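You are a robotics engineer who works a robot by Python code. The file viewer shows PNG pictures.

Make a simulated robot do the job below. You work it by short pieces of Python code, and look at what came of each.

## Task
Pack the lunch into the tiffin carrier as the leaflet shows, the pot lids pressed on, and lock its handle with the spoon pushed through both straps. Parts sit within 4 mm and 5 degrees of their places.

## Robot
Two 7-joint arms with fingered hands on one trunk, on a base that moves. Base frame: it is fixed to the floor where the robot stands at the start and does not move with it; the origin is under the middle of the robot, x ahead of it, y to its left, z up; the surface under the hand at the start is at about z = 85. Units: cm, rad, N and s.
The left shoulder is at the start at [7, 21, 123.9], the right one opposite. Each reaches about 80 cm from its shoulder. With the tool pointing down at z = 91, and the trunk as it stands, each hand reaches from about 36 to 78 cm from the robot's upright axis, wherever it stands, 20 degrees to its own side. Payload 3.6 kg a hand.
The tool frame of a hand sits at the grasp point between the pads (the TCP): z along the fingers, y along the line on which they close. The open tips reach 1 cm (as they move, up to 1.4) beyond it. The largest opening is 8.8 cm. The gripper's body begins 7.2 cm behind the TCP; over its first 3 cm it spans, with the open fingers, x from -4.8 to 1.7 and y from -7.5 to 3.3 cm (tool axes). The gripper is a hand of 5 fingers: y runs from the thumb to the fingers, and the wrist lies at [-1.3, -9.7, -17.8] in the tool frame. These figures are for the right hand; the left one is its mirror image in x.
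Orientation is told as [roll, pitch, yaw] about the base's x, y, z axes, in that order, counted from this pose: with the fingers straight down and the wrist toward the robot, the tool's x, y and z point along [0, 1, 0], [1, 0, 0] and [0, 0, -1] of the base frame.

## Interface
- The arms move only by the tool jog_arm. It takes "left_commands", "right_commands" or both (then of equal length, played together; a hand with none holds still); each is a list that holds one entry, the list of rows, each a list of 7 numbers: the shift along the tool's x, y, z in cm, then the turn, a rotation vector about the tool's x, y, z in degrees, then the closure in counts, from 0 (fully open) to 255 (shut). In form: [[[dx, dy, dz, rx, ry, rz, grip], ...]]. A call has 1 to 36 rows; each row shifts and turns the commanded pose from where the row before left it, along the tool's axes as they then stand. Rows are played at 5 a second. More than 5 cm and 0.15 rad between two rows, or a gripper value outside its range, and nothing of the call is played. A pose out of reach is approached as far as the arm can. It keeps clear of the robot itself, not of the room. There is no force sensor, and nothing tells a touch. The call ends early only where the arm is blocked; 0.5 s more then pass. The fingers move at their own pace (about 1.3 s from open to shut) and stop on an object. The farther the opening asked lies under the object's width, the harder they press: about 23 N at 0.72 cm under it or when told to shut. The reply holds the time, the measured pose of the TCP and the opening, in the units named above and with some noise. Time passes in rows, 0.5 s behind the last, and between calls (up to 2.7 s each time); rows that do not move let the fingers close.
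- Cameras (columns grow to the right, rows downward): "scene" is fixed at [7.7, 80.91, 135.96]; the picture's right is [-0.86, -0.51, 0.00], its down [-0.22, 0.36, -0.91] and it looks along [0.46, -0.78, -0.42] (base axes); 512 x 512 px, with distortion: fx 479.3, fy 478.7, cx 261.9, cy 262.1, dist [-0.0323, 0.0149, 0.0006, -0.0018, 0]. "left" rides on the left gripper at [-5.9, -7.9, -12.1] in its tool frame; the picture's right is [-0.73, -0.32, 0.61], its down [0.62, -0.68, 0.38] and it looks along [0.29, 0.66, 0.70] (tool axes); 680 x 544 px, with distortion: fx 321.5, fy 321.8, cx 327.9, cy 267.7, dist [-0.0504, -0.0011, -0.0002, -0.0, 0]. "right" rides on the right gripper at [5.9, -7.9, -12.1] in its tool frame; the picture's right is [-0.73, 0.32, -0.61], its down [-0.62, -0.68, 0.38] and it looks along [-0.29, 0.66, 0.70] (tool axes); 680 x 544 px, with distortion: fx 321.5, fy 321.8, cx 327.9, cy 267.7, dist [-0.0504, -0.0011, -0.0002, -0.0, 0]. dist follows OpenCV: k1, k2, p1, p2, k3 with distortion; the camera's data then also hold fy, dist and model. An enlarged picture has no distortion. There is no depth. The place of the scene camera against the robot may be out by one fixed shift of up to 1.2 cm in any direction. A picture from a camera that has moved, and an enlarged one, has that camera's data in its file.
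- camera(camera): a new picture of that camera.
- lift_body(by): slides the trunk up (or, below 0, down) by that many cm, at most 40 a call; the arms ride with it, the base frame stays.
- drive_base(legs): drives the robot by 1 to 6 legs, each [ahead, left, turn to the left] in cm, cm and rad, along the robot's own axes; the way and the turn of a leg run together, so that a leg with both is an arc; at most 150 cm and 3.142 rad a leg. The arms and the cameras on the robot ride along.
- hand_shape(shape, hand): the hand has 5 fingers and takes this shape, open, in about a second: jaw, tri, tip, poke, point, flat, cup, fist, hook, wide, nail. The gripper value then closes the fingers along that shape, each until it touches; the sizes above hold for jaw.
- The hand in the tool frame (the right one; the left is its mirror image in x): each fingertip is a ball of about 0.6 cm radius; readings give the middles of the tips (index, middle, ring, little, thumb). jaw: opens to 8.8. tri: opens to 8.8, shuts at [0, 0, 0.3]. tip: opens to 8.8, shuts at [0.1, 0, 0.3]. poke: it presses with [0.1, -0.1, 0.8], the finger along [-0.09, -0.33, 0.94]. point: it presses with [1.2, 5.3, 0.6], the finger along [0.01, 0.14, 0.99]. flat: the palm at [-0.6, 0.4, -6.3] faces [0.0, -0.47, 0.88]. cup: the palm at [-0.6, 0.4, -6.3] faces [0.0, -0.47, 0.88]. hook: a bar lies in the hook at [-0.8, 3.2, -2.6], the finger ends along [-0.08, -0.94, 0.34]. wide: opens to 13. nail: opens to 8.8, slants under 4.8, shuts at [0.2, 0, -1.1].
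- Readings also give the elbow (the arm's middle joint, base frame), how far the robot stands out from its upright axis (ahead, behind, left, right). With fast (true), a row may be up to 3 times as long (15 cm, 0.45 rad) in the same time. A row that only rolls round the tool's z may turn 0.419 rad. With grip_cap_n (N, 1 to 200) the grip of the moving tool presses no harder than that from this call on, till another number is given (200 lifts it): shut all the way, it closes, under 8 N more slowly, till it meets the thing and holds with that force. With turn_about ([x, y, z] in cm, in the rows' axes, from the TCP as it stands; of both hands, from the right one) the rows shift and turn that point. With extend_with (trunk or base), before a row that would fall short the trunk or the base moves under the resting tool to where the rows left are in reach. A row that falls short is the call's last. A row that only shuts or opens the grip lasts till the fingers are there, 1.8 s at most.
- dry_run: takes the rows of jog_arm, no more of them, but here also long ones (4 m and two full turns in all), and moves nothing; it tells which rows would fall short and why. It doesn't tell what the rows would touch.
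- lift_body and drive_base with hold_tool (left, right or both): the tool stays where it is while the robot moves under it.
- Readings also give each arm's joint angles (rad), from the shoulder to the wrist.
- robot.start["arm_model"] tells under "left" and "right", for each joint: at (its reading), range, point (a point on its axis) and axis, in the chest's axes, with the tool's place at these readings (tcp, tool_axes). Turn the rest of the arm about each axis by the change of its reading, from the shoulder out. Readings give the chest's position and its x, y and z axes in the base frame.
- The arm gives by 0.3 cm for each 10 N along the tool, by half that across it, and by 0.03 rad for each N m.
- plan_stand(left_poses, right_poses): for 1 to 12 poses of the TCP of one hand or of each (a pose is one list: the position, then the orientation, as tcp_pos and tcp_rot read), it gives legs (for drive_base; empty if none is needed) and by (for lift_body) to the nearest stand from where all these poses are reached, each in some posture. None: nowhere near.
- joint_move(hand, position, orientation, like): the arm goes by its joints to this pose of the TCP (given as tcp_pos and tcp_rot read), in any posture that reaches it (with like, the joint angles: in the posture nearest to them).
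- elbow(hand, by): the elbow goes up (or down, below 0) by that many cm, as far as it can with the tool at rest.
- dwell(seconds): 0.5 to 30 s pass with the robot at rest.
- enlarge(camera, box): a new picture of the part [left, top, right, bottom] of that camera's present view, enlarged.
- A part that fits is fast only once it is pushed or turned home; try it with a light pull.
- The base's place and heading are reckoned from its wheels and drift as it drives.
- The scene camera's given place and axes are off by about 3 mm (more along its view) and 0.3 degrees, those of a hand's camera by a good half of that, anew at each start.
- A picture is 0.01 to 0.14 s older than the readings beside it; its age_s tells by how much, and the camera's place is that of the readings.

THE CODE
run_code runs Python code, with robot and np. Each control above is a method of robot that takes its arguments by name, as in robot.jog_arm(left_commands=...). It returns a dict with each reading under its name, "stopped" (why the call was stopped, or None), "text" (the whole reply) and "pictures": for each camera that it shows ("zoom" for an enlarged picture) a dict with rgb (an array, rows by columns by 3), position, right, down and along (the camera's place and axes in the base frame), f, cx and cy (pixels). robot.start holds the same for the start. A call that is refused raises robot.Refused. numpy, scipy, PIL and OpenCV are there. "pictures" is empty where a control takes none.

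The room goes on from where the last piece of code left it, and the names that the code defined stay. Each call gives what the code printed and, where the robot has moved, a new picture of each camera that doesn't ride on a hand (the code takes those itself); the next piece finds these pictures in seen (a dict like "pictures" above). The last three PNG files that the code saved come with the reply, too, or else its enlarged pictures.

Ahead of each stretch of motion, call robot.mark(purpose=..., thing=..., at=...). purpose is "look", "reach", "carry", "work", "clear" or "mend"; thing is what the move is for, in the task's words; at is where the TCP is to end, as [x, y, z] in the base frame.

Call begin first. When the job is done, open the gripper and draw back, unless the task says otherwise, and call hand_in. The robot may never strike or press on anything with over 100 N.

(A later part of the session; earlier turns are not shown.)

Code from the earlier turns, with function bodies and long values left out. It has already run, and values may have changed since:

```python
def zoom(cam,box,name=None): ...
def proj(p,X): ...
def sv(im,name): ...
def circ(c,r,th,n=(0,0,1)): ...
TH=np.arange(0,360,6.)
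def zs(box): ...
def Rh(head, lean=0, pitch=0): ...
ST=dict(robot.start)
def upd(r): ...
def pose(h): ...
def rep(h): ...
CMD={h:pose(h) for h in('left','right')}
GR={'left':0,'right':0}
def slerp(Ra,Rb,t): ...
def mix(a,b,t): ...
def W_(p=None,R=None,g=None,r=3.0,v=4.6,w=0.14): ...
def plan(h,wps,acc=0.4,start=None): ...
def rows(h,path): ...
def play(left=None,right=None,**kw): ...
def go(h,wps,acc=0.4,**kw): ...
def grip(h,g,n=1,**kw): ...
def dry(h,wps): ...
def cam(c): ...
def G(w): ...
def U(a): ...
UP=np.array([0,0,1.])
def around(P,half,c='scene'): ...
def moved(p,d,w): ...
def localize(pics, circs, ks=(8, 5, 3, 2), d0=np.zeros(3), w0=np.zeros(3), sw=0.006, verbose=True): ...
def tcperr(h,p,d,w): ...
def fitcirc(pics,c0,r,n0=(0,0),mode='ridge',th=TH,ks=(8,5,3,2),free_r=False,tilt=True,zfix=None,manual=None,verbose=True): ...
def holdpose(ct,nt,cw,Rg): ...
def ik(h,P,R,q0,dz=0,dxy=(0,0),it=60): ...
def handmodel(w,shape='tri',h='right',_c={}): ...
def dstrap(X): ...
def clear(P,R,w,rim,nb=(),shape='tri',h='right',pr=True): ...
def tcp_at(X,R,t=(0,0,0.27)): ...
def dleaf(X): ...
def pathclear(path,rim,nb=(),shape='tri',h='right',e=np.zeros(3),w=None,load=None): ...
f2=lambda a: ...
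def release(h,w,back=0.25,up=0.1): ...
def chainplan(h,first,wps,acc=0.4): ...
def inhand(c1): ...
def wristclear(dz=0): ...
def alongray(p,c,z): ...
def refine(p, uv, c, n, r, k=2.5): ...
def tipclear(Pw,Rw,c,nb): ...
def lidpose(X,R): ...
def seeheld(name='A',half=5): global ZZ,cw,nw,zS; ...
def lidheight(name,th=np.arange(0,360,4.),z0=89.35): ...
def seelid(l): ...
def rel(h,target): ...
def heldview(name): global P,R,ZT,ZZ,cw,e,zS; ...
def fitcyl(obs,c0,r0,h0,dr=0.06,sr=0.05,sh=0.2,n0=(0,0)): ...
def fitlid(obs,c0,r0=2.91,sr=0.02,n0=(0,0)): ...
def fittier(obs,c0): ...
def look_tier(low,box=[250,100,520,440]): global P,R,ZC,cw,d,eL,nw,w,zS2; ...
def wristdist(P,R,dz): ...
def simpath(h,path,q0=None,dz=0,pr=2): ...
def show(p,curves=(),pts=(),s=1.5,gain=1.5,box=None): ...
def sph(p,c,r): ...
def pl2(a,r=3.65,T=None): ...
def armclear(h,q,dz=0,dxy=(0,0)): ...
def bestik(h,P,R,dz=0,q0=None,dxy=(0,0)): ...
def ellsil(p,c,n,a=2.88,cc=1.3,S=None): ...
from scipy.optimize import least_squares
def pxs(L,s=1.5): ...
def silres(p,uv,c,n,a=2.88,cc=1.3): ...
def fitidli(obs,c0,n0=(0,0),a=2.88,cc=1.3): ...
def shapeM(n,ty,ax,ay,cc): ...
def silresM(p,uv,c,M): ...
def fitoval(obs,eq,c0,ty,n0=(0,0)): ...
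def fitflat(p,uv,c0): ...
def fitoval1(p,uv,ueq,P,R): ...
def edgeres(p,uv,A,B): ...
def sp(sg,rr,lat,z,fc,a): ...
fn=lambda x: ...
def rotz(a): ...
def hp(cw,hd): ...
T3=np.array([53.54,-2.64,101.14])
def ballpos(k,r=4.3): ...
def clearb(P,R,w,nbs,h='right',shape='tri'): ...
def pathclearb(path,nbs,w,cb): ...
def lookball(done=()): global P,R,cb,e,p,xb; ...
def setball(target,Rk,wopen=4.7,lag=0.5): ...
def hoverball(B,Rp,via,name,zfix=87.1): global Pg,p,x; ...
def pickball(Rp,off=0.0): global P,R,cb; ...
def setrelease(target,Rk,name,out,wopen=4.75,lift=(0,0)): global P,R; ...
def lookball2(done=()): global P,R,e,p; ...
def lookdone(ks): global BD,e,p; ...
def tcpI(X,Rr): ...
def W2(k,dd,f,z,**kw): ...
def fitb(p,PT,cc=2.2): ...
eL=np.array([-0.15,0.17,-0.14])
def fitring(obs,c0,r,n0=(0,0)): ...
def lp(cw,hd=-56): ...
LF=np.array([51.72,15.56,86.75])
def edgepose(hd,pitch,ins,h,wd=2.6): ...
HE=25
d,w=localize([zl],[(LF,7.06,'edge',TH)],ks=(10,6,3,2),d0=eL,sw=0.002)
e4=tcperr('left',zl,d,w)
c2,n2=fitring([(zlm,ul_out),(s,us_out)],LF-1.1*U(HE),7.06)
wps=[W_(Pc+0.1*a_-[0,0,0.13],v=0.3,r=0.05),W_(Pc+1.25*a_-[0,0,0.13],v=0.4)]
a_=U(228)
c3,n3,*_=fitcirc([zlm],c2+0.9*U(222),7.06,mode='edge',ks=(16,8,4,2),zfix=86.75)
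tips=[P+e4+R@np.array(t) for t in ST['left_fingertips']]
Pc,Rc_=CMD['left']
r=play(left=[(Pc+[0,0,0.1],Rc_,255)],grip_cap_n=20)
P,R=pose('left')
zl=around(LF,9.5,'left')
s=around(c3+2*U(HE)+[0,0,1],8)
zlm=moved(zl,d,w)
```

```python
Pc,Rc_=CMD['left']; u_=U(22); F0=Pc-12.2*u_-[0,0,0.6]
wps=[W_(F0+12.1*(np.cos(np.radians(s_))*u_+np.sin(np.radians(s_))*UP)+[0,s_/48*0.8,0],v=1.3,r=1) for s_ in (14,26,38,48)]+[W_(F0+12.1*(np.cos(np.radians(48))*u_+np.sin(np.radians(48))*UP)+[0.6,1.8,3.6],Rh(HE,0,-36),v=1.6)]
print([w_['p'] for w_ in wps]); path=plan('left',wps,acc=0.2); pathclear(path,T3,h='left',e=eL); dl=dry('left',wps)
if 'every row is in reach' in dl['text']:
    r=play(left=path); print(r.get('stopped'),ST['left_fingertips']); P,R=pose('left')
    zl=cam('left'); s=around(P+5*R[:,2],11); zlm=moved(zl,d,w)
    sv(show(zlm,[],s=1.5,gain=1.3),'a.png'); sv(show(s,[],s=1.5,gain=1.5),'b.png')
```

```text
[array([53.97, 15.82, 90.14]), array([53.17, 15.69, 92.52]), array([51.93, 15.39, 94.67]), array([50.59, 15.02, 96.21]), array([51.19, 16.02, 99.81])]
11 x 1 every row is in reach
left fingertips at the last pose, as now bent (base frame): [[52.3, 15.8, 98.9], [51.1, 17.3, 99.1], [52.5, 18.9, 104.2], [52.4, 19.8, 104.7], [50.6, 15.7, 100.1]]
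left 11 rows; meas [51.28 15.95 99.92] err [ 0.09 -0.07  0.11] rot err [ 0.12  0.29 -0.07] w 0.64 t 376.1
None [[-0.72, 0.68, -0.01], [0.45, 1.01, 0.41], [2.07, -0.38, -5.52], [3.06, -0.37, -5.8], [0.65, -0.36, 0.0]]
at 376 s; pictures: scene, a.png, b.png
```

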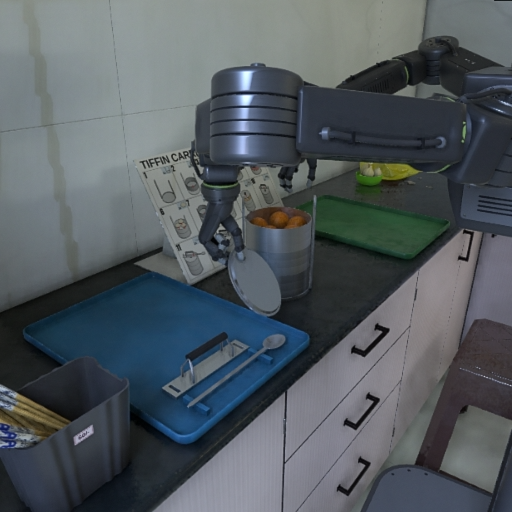

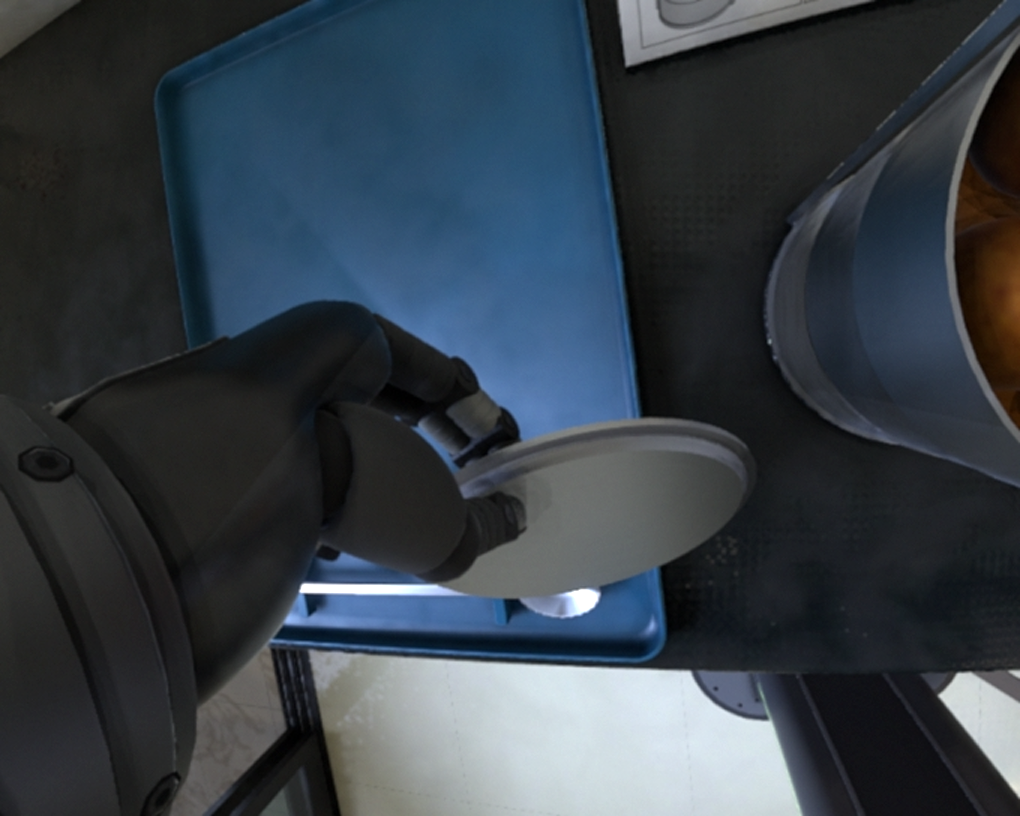

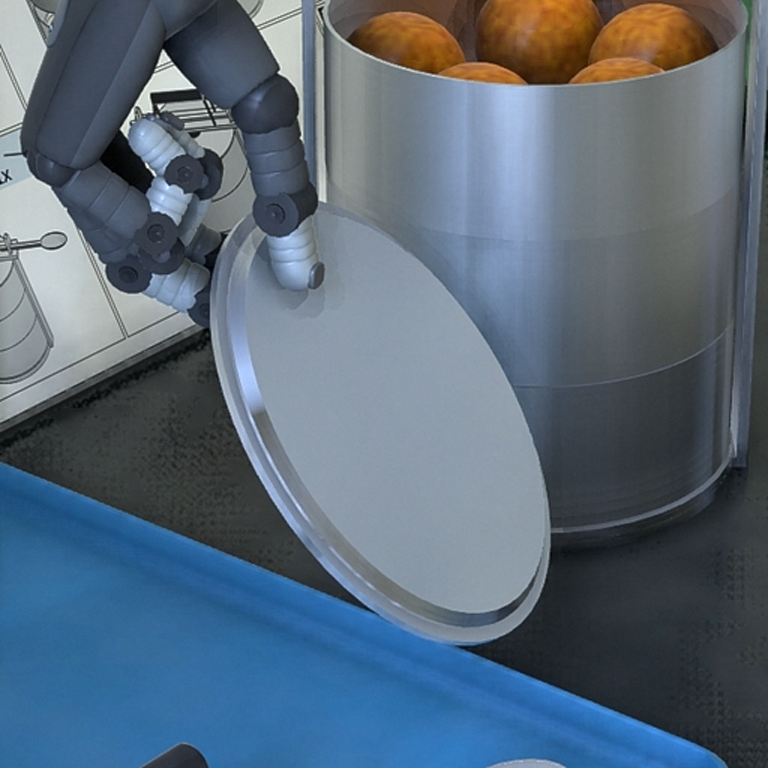

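```python
import inspect
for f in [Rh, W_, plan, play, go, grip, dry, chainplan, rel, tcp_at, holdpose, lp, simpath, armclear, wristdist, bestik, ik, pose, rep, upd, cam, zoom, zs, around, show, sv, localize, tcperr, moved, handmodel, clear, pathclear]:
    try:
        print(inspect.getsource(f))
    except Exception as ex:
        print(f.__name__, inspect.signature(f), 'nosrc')
print(CMD, GR)
```

```text
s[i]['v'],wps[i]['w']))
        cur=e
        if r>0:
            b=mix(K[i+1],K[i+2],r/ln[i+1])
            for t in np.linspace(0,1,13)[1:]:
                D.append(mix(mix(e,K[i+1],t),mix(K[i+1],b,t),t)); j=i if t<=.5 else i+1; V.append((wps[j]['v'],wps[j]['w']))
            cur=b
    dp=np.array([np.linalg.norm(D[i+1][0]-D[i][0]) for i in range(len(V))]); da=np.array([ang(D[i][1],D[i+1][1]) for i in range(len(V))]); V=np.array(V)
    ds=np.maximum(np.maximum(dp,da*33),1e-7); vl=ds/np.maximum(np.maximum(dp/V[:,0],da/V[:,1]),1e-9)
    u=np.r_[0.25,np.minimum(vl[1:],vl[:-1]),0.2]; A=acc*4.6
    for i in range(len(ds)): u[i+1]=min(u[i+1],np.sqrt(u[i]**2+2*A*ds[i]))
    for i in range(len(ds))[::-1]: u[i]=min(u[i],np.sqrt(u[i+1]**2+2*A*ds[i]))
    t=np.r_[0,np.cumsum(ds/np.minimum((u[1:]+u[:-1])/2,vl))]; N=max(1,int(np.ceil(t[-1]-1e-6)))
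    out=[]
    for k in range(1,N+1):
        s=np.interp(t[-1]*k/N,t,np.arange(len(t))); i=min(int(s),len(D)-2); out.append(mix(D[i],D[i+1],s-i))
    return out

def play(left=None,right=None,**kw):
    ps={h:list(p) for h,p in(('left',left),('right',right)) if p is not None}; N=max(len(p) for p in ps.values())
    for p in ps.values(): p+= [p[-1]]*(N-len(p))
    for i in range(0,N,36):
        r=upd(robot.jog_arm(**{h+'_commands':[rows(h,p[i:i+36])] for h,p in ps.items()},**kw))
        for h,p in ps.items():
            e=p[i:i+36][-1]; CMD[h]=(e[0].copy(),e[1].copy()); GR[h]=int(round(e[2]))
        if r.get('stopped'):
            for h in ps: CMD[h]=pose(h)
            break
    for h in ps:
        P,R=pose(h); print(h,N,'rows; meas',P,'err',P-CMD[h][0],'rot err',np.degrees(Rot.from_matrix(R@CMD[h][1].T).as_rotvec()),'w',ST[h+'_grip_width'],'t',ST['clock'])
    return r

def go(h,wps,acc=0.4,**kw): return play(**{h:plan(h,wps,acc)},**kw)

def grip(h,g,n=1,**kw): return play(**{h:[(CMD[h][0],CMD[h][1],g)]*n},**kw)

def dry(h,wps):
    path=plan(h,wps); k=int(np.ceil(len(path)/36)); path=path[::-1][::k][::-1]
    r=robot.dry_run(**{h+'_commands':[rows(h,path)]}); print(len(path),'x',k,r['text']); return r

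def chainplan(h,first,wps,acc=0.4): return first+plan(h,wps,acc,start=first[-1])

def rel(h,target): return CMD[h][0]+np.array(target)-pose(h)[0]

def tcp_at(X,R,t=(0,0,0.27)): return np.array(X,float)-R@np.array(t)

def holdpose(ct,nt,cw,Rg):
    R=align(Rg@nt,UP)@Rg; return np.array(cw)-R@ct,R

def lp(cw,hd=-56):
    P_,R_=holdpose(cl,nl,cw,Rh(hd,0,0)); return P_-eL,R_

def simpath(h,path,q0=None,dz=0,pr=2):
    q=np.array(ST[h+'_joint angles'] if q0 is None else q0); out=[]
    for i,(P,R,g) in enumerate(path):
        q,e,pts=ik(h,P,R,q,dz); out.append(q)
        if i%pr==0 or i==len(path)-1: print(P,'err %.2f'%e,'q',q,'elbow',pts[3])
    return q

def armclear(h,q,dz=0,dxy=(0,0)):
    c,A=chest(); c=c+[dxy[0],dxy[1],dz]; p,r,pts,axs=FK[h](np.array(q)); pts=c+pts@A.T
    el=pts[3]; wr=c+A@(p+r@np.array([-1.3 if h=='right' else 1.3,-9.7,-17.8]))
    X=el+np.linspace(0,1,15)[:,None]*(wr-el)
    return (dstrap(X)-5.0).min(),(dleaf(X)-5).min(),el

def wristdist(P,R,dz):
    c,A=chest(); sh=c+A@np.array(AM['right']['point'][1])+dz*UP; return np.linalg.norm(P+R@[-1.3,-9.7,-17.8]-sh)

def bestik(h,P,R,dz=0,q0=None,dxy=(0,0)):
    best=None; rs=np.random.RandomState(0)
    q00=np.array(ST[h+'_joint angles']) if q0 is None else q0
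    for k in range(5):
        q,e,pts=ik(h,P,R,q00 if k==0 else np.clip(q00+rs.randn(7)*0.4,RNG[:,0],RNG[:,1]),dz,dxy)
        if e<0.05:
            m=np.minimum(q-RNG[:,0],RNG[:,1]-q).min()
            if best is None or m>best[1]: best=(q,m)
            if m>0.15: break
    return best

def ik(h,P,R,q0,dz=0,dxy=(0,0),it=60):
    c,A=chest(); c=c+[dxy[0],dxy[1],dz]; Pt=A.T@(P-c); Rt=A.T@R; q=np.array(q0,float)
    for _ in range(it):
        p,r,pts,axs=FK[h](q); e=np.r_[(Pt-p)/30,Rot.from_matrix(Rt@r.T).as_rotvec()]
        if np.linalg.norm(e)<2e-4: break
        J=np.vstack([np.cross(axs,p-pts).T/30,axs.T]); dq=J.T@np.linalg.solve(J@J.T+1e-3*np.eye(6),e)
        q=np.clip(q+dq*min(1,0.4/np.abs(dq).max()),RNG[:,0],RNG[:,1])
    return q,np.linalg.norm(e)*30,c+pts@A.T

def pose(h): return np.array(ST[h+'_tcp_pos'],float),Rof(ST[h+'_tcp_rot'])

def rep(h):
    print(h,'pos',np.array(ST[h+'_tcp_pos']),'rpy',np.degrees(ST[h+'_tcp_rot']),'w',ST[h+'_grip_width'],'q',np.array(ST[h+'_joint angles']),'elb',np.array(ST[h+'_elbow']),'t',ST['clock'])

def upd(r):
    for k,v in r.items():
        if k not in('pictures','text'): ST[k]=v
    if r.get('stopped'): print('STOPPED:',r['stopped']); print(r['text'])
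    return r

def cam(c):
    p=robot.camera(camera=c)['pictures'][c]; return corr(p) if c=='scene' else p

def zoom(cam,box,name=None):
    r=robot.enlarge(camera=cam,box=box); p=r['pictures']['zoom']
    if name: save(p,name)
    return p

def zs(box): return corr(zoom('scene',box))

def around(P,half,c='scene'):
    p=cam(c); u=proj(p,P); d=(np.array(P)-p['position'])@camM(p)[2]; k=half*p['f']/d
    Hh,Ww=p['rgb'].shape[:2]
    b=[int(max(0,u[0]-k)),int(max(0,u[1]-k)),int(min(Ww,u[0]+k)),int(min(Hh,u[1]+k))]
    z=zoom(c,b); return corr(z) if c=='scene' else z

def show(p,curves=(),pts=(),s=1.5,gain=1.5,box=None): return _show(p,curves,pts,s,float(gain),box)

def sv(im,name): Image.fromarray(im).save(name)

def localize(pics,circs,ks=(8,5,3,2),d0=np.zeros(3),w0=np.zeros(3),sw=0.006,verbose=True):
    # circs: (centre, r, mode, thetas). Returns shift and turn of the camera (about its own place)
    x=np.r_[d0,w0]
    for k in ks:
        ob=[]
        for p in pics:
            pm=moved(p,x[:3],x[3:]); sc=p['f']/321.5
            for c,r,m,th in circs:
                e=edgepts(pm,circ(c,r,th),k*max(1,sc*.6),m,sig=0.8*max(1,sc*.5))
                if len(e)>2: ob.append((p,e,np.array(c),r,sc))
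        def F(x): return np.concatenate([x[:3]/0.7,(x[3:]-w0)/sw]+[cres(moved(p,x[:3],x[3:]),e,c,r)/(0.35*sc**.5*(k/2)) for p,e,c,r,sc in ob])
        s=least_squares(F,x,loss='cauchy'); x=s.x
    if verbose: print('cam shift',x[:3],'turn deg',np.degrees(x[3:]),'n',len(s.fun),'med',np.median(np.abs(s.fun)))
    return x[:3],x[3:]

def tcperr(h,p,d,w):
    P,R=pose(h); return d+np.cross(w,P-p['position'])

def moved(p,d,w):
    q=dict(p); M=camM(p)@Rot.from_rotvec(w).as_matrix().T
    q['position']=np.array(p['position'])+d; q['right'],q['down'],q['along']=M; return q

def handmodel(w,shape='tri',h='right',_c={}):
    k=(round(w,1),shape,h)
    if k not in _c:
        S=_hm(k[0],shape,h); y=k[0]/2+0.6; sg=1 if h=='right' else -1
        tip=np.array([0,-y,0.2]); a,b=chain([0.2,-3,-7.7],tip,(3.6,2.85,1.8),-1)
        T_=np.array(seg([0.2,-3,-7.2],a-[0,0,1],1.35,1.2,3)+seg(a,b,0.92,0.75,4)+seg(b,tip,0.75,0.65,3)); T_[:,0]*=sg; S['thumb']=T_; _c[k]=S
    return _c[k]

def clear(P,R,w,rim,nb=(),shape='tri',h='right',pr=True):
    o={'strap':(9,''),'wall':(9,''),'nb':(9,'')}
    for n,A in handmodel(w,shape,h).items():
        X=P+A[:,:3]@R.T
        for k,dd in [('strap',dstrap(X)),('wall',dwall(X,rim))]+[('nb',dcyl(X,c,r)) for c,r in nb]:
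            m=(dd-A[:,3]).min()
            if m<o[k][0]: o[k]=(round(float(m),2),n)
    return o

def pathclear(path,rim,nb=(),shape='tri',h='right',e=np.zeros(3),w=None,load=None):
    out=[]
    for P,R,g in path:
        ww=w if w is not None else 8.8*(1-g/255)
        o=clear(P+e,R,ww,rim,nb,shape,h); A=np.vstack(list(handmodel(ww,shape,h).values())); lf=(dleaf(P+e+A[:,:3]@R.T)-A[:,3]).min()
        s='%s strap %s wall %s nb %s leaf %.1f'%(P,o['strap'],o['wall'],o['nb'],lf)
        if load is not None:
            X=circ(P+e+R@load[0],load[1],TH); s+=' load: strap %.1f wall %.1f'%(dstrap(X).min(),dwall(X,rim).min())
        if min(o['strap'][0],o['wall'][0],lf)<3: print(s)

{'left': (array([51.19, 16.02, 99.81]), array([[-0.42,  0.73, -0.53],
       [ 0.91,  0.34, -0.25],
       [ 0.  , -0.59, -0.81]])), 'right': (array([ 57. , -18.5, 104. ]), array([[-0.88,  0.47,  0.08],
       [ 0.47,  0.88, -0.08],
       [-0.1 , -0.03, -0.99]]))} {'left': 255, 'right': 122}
at 376 s; pictures: none, as the robot has not moved
```

```python
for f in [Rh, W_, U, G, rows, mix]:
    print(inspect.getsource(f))
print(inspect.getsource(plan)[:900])
pl=cam('left'); sv(pl['rgb'],'a.png')
z=around(np.array([50,17,93]),20); sv(z['rgb'],'b.png')
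ps=cam('scene'); sv(ps['rgb'],'c.png')
print({k:v for k,v in ST.items() if 'left' in k})
```

```text
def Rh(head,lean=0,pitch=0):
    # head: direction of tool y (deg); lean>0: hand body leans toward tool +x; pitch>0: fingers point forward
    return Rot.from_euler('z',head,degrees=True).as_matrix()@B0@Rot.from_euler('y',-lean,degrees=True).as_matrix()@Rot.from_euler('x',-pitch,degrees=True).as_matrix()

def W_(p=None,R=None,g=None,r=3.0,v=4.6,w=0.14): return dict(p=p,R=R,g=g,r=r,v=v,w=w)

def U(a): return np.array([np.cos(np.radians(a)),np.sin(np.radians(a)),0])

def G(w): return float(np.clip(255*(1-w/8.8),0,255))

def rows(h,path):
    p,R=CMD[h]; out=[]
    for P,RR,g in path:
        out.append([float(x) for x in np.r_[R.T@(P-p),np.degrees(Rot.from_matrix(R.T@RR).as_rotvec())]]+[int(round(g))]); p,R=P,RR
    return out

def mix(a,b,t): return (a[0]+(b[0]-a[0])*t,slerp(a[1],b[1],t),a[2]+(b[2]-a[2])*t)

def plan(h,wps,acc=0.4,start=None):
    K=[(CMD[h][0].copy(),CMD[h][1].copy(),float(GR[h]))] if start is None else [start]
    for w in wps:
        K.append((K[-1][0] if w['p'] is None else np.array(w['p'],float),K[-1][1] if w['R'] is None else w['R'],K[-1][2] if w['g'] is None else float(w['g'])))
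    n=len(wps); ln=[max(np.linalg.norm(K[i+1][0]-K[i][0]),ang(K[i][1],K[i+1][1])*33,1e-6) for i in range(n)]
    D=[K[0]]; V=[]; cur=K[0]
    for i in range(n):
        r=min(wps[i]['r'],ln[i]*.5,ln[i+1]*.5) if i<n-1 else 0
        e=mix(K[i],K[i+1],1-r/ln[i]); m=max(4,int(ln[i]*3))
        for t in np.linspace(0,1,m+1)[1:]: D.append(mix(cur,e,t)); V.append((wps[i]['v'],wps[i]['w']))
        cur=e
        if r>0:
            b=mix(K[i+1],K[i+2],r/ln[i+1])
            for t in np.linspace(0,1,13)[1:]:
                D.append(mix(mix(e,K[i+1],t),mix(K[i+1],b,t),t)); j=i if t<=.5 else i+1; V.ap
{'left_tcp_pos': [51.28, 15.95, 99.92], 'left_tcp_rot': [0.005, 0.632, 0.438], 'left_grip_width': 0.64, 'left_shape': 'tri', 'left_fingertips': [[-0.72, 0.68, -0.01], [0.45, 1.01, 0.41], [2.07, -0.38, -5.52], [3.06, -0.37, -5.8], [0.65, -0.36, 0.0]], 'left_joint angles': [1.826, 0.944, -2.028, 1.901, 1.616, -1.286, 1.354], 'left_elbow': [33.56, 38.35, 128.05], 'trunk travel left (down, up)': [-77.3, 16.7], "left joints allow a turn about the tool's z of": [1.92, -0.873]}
at 376 s; pictures: a.png, b.png, c.png
```

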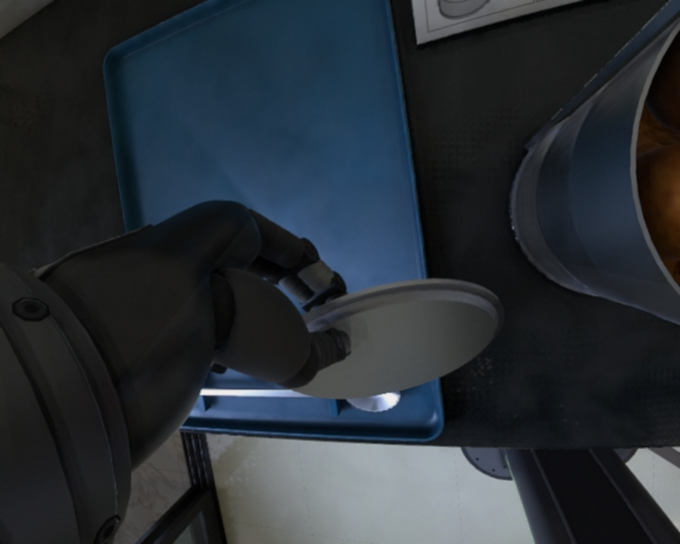

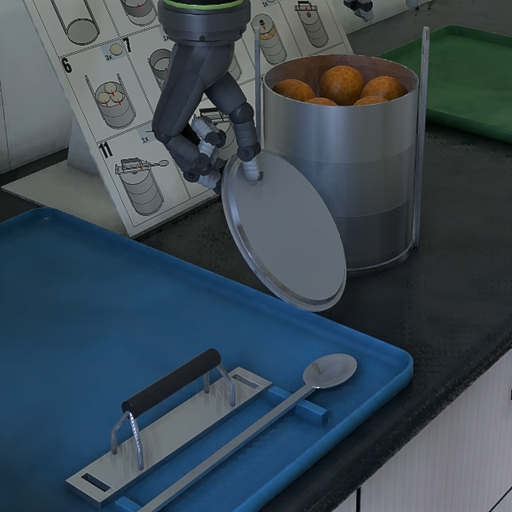

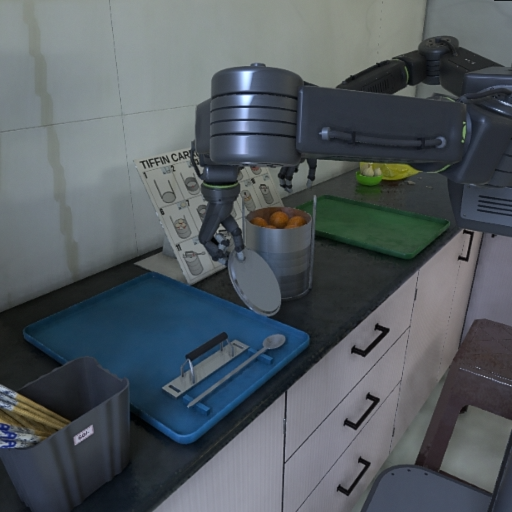

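```python
zl=zoom('left',[280,240,520,432]); sv(show(zl,s=1.5,gain=2.5) if False else np.clip(zl['rgb'].astype(float)*2,0,255).astype('uint8'),'a.png')
zz=around(np.array([48,15,95]),9); sv(zz['rgb'],'b.png'); print(zl['rgb'].shape, zz['rgb'].shape)
```

```text
(545, 680, 3) (512, 512, 3)
at 376 s; pictures: a.png, b.png
```

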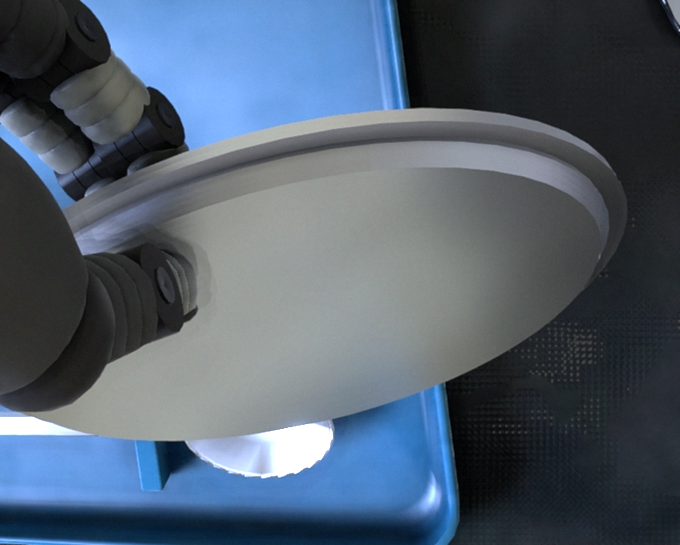

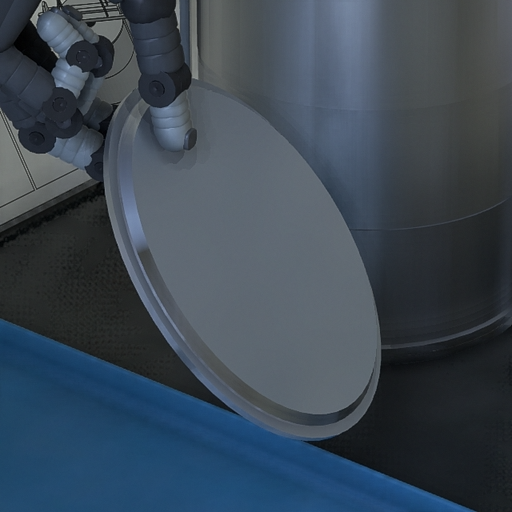

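```python
uvl=np.array([(100,194),(190,150),(300,121),(420,108),(520,117),(580,143),(612,172)],float)
uvs=np.array([(104,160),(108,215),(138,289),(180,355),(240,415),(300,439)],float)
P,R=pose('left')
c_,n_=fitring([(zl,uvl),(zz,uvs)],P+R@[0,0.3,5],7.06,n0=(-1.2,-0.6))
n_=-n_
cl2=R.T@(c_-P); nl2=R.T@n_; print(cl2,nl2)
sv(show(zl,[circ(c_,7.06,TH,n_),circ(c_-0.7*n_,6.1,TH,n_)],s=1,gain=2),'a.png'); sv(show(zz,[circ(c_,7.06,TH,n_),circ(c_-0.7*n_,6.1,TH,n_)],s=1.5,gain=1.5),'b.png')
```

```text
[48.36 15.16 95.11] tilt [-43.99  -8.66] rms 1.72
[0.5  0.44 5.65] [-0.19  0.98  0.05]
at 376 s; pictures: a.png, b.png
```

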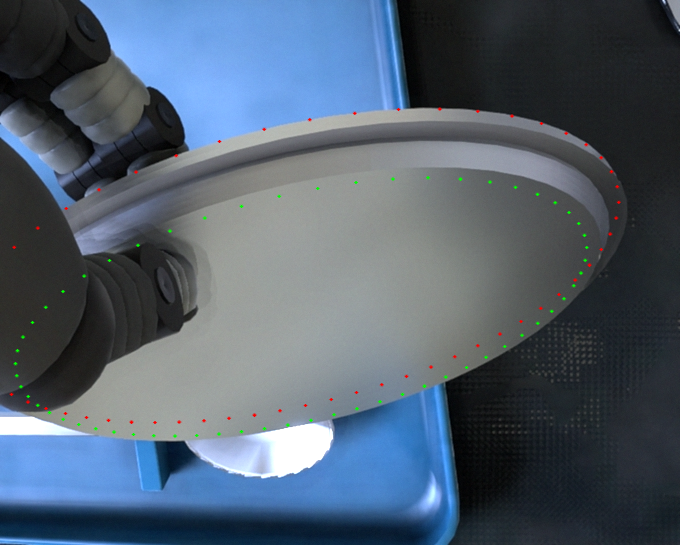

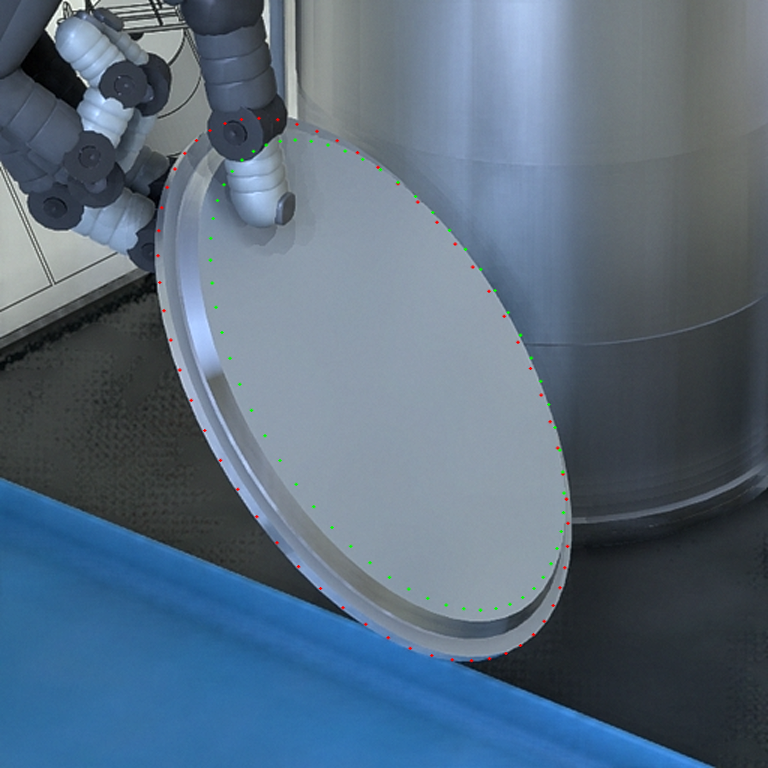

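```python
pin=np.array([0.45,0.15,0.1])
a_t=cl2-0.35*nl2-pin; a_t-=nl2*(a_t@nl2); Lc=np.linalg.norm(a_t); a_t/=Lc
Mt=np.c_[a_t,nl2,np.cross(a_t,nl2)]
def Rlid(hd,s):
    s=np.radians(s); a=np.cos(s)*U(hd)-np.sin(s)*UP; n=np.sin(s)*U(hd)+np.cos(s)*UP
    return np.c_[a,n,np.cross(a,n)]@Mt.T
hd=10; Lf=Lc+7.0
F2=np.array([79.0,23.3,85.15])
def pinch(s): s=np.radians(s); return F2-Lf*np.cos(s)*U(hd)+Lf*np.sin(s)*UP
R48=Rlid(hd,50); print(Lc,R48, 'pitch',np.degrees(np.arctan2(np.hypot(*R48[:2,2]),-R48[2,2])))
Ptd=pinch(50)-R48@pin; print(Ptd)
wp=[W_((61,19.5,101),Rlid(16,90),r=6,v=2.5,w=0.11),W_(Ptd+[-0.5,0,2.0],R48,v=2.5,w=0.11)]
path=plan('left',wp,0.3); print(len(path))
q=simpath('left',path)
for P_,R_,g in path[::2]:
    X=circ(P_+R_@cl2,7.06,TH,R_@nl2); print(P_,'lid low',X[X[:,2].argmin()],'strap',dstrap(X).min().round(1),'carrier',(np.linalg.norm(X[:,:2]-T3[:2],axis=1)-7.1).min().round(1))
arc=[(pinch(s)-R48@pin,R48,255) for s in (50,40,30,20,9)]
q=simpath('left',arc,q,pr=1)
for P_,R_,g in arc: print('wrist',P_+R_@[1.3,-9.7,-17.8],'cam',P_+R_@[-5.9,-7.9,-12.1])
r_=dry('left',wp+[W_(p_[0],p_[1]) for p_ in arc])
```

```text
5.527371698440811 [[-0.3   0.68  0.68]
 [ 0.94  0.31  0.1 ]
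 [-0.14  0.67 -0.73]] pitch 43.03963232499492
[71.03 21.42 94.78]
15
[51.6  16.16 99.86] err 0.00 q [ 1.82  0.94 -2.03  1.9   1.58 -1.27  1.37] elbow [ 33.64  38.66 128.11]
[ 54.11  17.05 100.16] err 0.00 q [ 1.85  0.94 -2.05  1.94  1.41 -1.24  1.47] elbow [ 33.55  38.65 128.6 ]
[ 57.26  18.17 100.55] err 0.00 q [ 1.87  0.93 -2.08  1.97  1.17 -1.22  1.6 ] elbow [ 33.67  38.5  128.86]
[ 60.4   19.23 100.71] err 0.00 q [ 1.85  0.91 -2.12  1.99  0.9  -1.21  1.75] elbow [ 34.07  38.21 128.54]
[63.43 19.99 99.92] err 0.00 q [ 1.78  0.9  -2.15  1.98  0.58 -1.19  1.91] elbow [ 34.63  37.91 127.18]
[66.38 20.58 98.62] err 0.00 q [ 1.68  0.87 -2.17  1.92  0.24 -1.19  2.09] elbow [ 35.38  37.36 124.98]
[69.26 21.16 97.35] err 0.00 q [ 1.56  0.82 -2.19  1.79 -0.07 -1.21  2.26] elbow [ 36.34  36.28 122.38]
[70.53 21.42 96.78] err 0.00 q [ 1.51  0.79 -2.19  1.72 -0.2  -1.23  2.34] elbow [ 36.84  35.56 121.1 ]
[51.6  16.16 99.86] lid low [44.67 14.68 89.29] strap 10.3 carrier 4.5
[ 54.11  17.05 100.16] lid low [49.04 15.91 88.54] strap 9.2 carrier 5.3
[ 57.26  18.17 100.55] lid low [54.76 17.5  88.1 ] strap 9.1 carrier 7.6
[ 60.4   19.23 100.71] lid low [60.41 19.73 88.  ] strap 11.0 carrier 10.9
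[63.43 19.99 99.92] lid low [66.19 20.81 87.55] strap 13.6 carrier 14.0
[66.38 20.58 98.62] lid low [71.59 22.32 87.14] strap 16.1 carrier 16.6
[69.26 21.16 97.35] lid low [76.78 23.03 87.27] strap 18.4 carrier 19.0
[70.53 21.42 96.78] lid low [78.98 23.33 87.47] strap 19.5 carrier 20.1
[71.03 21.42 94.78] err 0.00 q [ 1.46  0.75 -2.19  1.65 -0.23 -1.21  2.38] elbow [ 37.37  34.7  119.94]
[69.51 21.15 93.24] err 0.00 q [ 1.42  0.76 -2.2   1.67 -0.26 -1.26  2.41] elbow [ 37.16  34.74 119.09]
[68.28 20.93 91.45] err 0.00 q [ 1.38  0.75 -2.22  1.67 -0.29 -1.29  2.44] elbow [ 37.08  34.53 118.04]
[67.37 20.77 89.47] err 0.00 q [ 1.33  0.73 -2.22  1.64 -0.32 -1.32  2.47] elbow [ 37.09  34.07 116.84]
[66.78 20.67 87.15] err 0.00 q [ 1.28  0.7  -2.23  1.59 -0.35 -1.33  2.52] elbow [ 37.18  33.3  115.37]
wrist [ 52.08  17.83 101.13] cam [59.27 12.16 99.2 ]
wrist [50.56 17.56 99.59] cam [57.75 11.89 97.65]
wrist [49.32 17.34 97.8 ] cam [56.51 11.68 95.87]
wrist [48.41 17.18 95.82] cam [55.6  11.52 93.89]
wrist [47.82 17.08 93.5 ] cam [55.01 11.41 91.56]
18 x 1 every row is in reach
left fingertips at the last pose, as now bent (base frame): [[67.4, 20.1, 87.6], [67.6, 21.4, 87.4], [62.2, 21.9, 90.6], [61.6, 22.8, 90.7], [66.3, 21.0, 86.8]]
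at 376 s; pictures: scene
```

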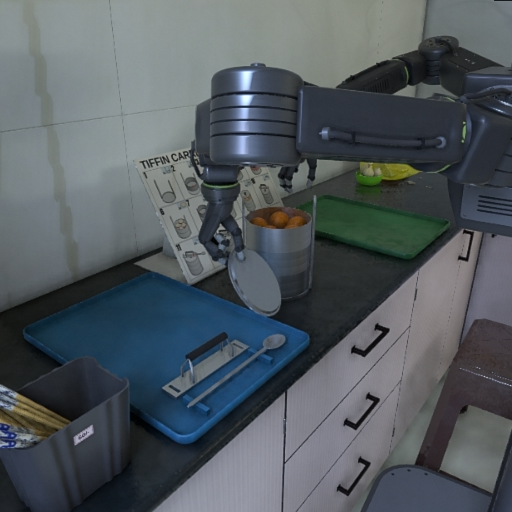

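```python
robot.mark(purpose='mend',thing='steel lid',at=[66.8,20.7,87.2])
play(left=path)
print(ST['left_fingertips'])
pl=cam('left'); sv(np.clip(pl['rgb']*1.8,0,255).astype('uint8'),'a.png')
P,R=pose('left'); zz=around(P+R@cl2,11); sv(show(zz,[circ(P+R@cl2,7.06,TH,R@nl2)]),'b.png')
```

```text
left 15 rows; meas [70.39 21.42 96.63] err [-0.14  0.   -0.15] rot err [ 0.06  0.07 -0.02] w 0.48 t 379.6
[[-0.67, 1.11, 0.2], [0.77, 0.45, 0.21], [2.07, -0.38, -5.52], [3.06, -0.37, -5.8], [-0.18, -0.45, 0.13]]
at 380 s; pictures: scene, a.png, b.png
```

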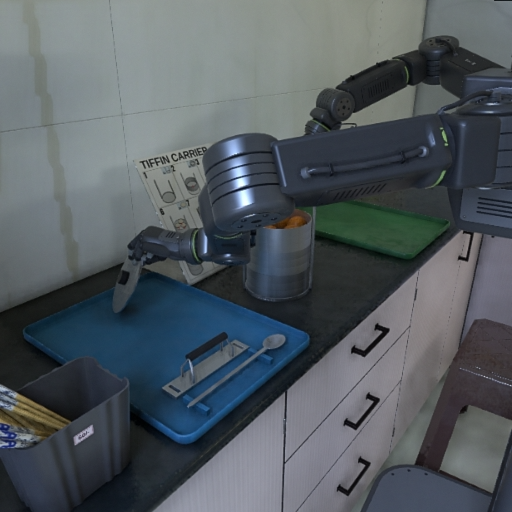

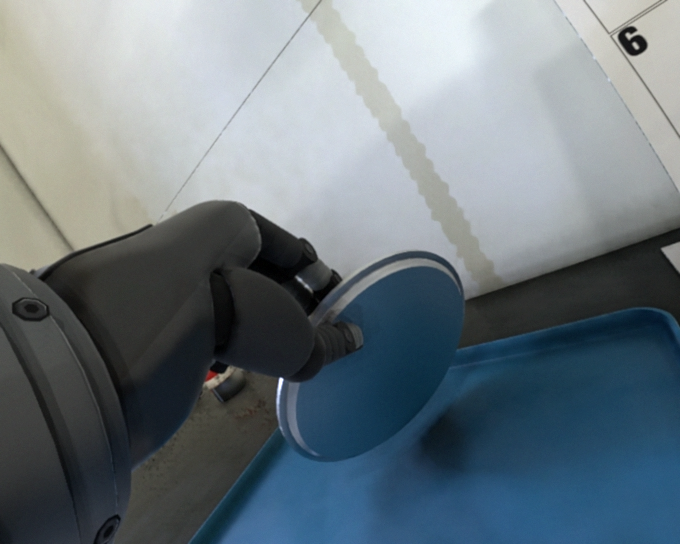

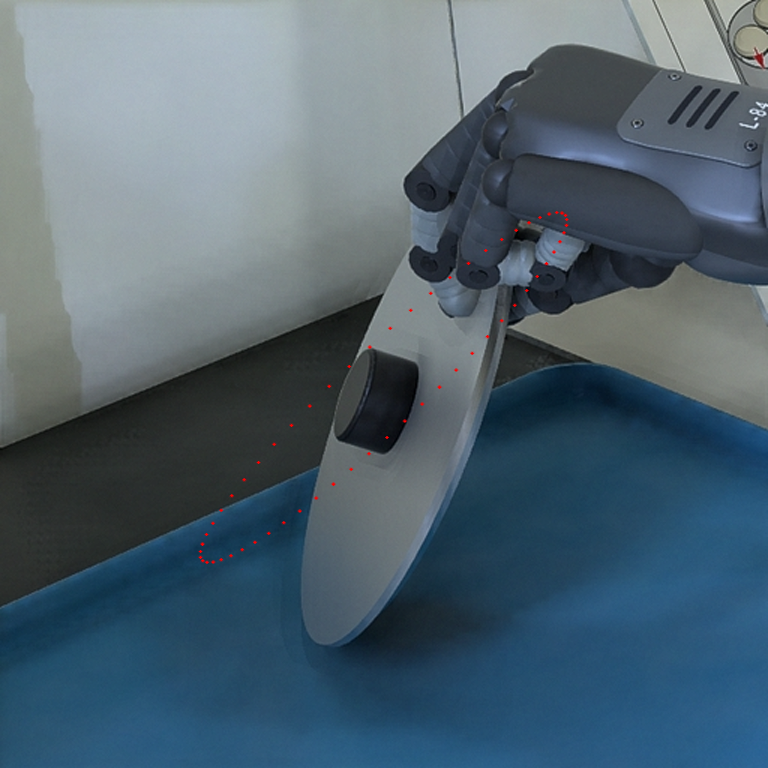

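```python
uvs=pxs([(395,275),(365,340),(320,455),(303,560),(304,620),(325,645),(365,615),(415,535),(455,450),(485,370),(497,310)])
uvl=np.array([(316,312),(345,279),(380,258),(420,250),(450,262),(464,292),(280,385),(276,410),(285,440)],float)
c_,n_=fitring([(pl,uvl),(zz,uvs)],P+[2.2,0.4,-5],7.06,n0=(2,0.6))
X=circ(c_,7.06,np.arange(0,360,2.),n_); print('low',X[X[:,2].argmin()],'n',n_,'slope',np.degrees(np.arccos(n_[2])),'hd',np.degrees(np.arctan2(n_[1],n_[0])), R.T@(c_-P),R.T@n_)
sv(show(pl,[circ(c_,7.06,TH,n_),circ(c_-0.7*n_,6.3,TH,n_)],s=3,gain=2,box=[250,220,500,480]),'a.png'); sv(show(zz,[circ(c_,7.06,TH,n_),circ(c_+1.4*n_,1.35,TH,n_)],s=1.5,gain=1.5),'b.png')
```

```text
[73.86 22.41 91.94] tilt [50.67 21.45] rms 9.04
low [75.71 23.1  85.16] n [0.88 0.37 0.28] slope 73.81411934382166 hd 22.948716982421978 [ 0.58 -0.47  5.87] [0.05 0.9  0.43]
at 380 s; pictures: a.png, b.png
```

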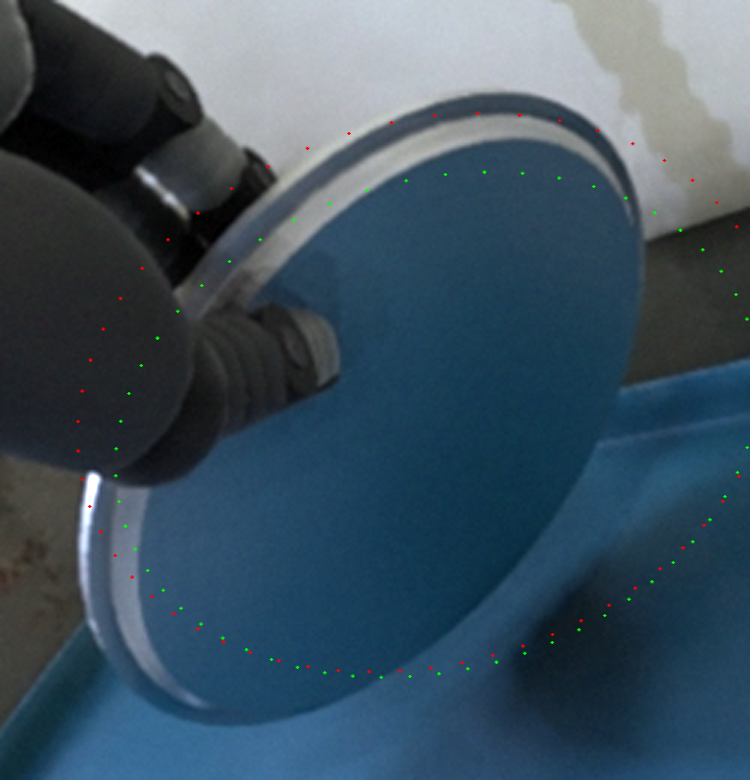

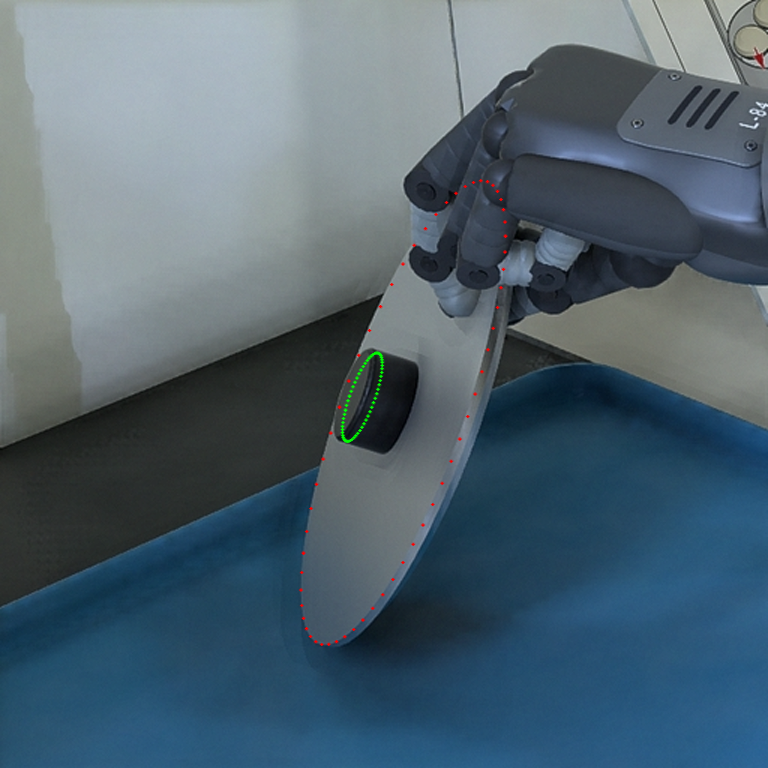

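```python
pl=cam('left'); zz=around(np.array([73,22,92.]),10)
def fitlid(obs,c0,n0):
    # obs: (pic,uv,r,depth below the top face)
    def fn(x):
        n=np.array([np.cos(x[4])*np.sin(x[3]),np.sin(x[4])*np.sin(x[3]),np.cos(x[3])]); o=[]
        for p_,uv,r,dp in obs:
            u=proj(p_,circ(x[:3]-dp*n,r,np.arange(0,360.1,1.0),n)); a=u[:-1]; b=u[1:]
            for q in uv:
                i=np.argmin(np.linalg.norm((a+b)/2-q,axis=1)); t=(b[i]-a[i])/np.linalg.norm(b[i]-a[i]); o.append((q-a[i])@np.array([t[1],-t[0]]))
        return np.array(o)
    f_=least_squares(fn,np.r_[c0,np.radians(n0)],loss='soft_l1'); x=f_.x
    return x[:3],np.array([np.cos(x[4])*np.sin(x[3]),np.sin(x[4])*np.sin(x[3]),np.cos(x[3])]),np.degrees(x[3:]),np.sqrt(np.mean(f_.fun**2))
f3=lambda L:(np.array(L,float)+.5)/3-.5+[250,220]
uA=f3([(200,262),(280,180),(380,117),(490,92),(570,110),(625,165),(80,540),(88,620),(130,685)])
uB=f3([(560,520),(480,605),(380,680),(270,720),(610,420),(638,310)])
for s0 in (60,70,80):
  for h0 in (0,20):
    print(fitlid([(pl,uA,7.06,0.1),(pl,uB,6.33,0.7)],P+[2.2,0.4,-5],(s0,h0)))
sv(show(pl,s=3,gain=2,box=[250,220,500,480]),'a.png'); sv(show(zz),'b.png')
```

```text
(array([73.72, 22.75, 92.46]), array([0.56, 0.67, 0.48]), array([61.15, 50.14]), np.float64(0.7928059896893391))
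(array([73.72, 22.75, 92.46]), array([0.56, 0.67, 0.48]), array([61.15, 50.14]), np.float64(0.7928059890328398))
code216:9: RuntimeWarning: invalid value encountered in divide
  i=np.argmin(np.linalg.norm((a+b)/2-q,axis=1)); t=(b[i]-a[i])/np.linalg.norm(b[i]-a[i]); o.append((q-a[i])@np.array([t[1],-t[0]]))
(array([73.72, 22.75, 92.46]), array([0.56, 0.67, 0.48]), array([61.15, 50.14]), np.float64(0.7928059949642103))
(array([73.72, 22.75, 92.46]), array([0.56, 0.67, 0.48]), array([61.15, 50.14]), np.float64(0.7928059930593816))
(array([73.72, 22.75, 92.46]), array([0.56, 0.67, 0.48]), array([61.15, 50.14]), np.float64(0.7928060011086868))
(array([73.72, 22.75, 92.46]), array([0.56, 0.67, 0.48]), array([61.15, 50.14]), np.float64(0.7928059959546169))
at 380 s; pictures: a.png, b.png
```

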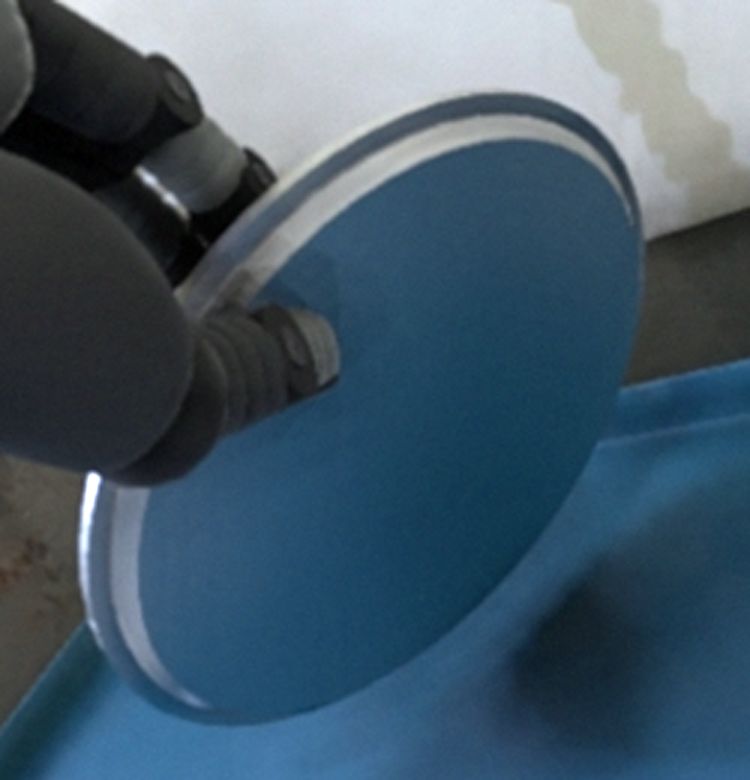

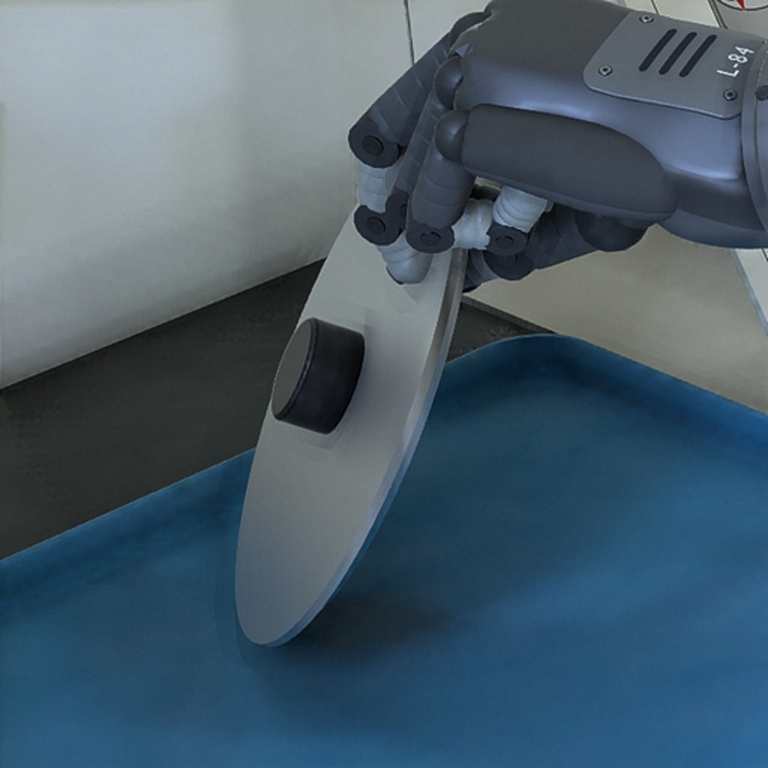

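```python
P,R=pose('left'); pw=P+R@np.array([0.1,0.3,0.15]); print(pw)
Fc=np.array([76.9,25.5,85.1]); Lf=12.3
def pinch(s,hd): s=np.radians(s); return Fc-Lf*np.cos(s)*U(hd)+Lf*np.sin(s)*UP
pin=np.array([0.1,0.3,0.15])
Rb=Rh(14,0,42)
P1=pw+[1.0,0.1,-1.2]-R@pin
R2=slerp(CMD['left'][1],Rb,0.4); P2=pinch(48,31)-R2@pin
print(P1,P2)
go('left',[W_(P1,v=1.0,r=0.6),W_(P2,R2,v=1.0,w=0.05)],acc=0.25)
print(ST['left_fingertips'])
pl=cam('left'); sv(np.clip(pl['rgb']*1.8,0,255).astype('uint8'),'a.png')
zz=around(np.array([73,22,91.]),11); sv(show(zz),'b.png')
```

```text
[70.66 21.62 96.71]
[71.39 21.52 95.43] [69.56 21.07 94.16]
left 5 rows; meas [69.53 20.89 94.1 ] err [-0.03 -0.18 -0.06] rot err [0.02 0.06 0.06] w 0.51 t 381.1
[[-0.55, 0.81, 0.18], [0.75, 0.73, 0.28], [2.07, -0.38, -5.52], [3.06, -0.37, -5.8], [0.11, -0.66, 0.28]]
at 381 s; pictures: scene, a.png, b.png
```

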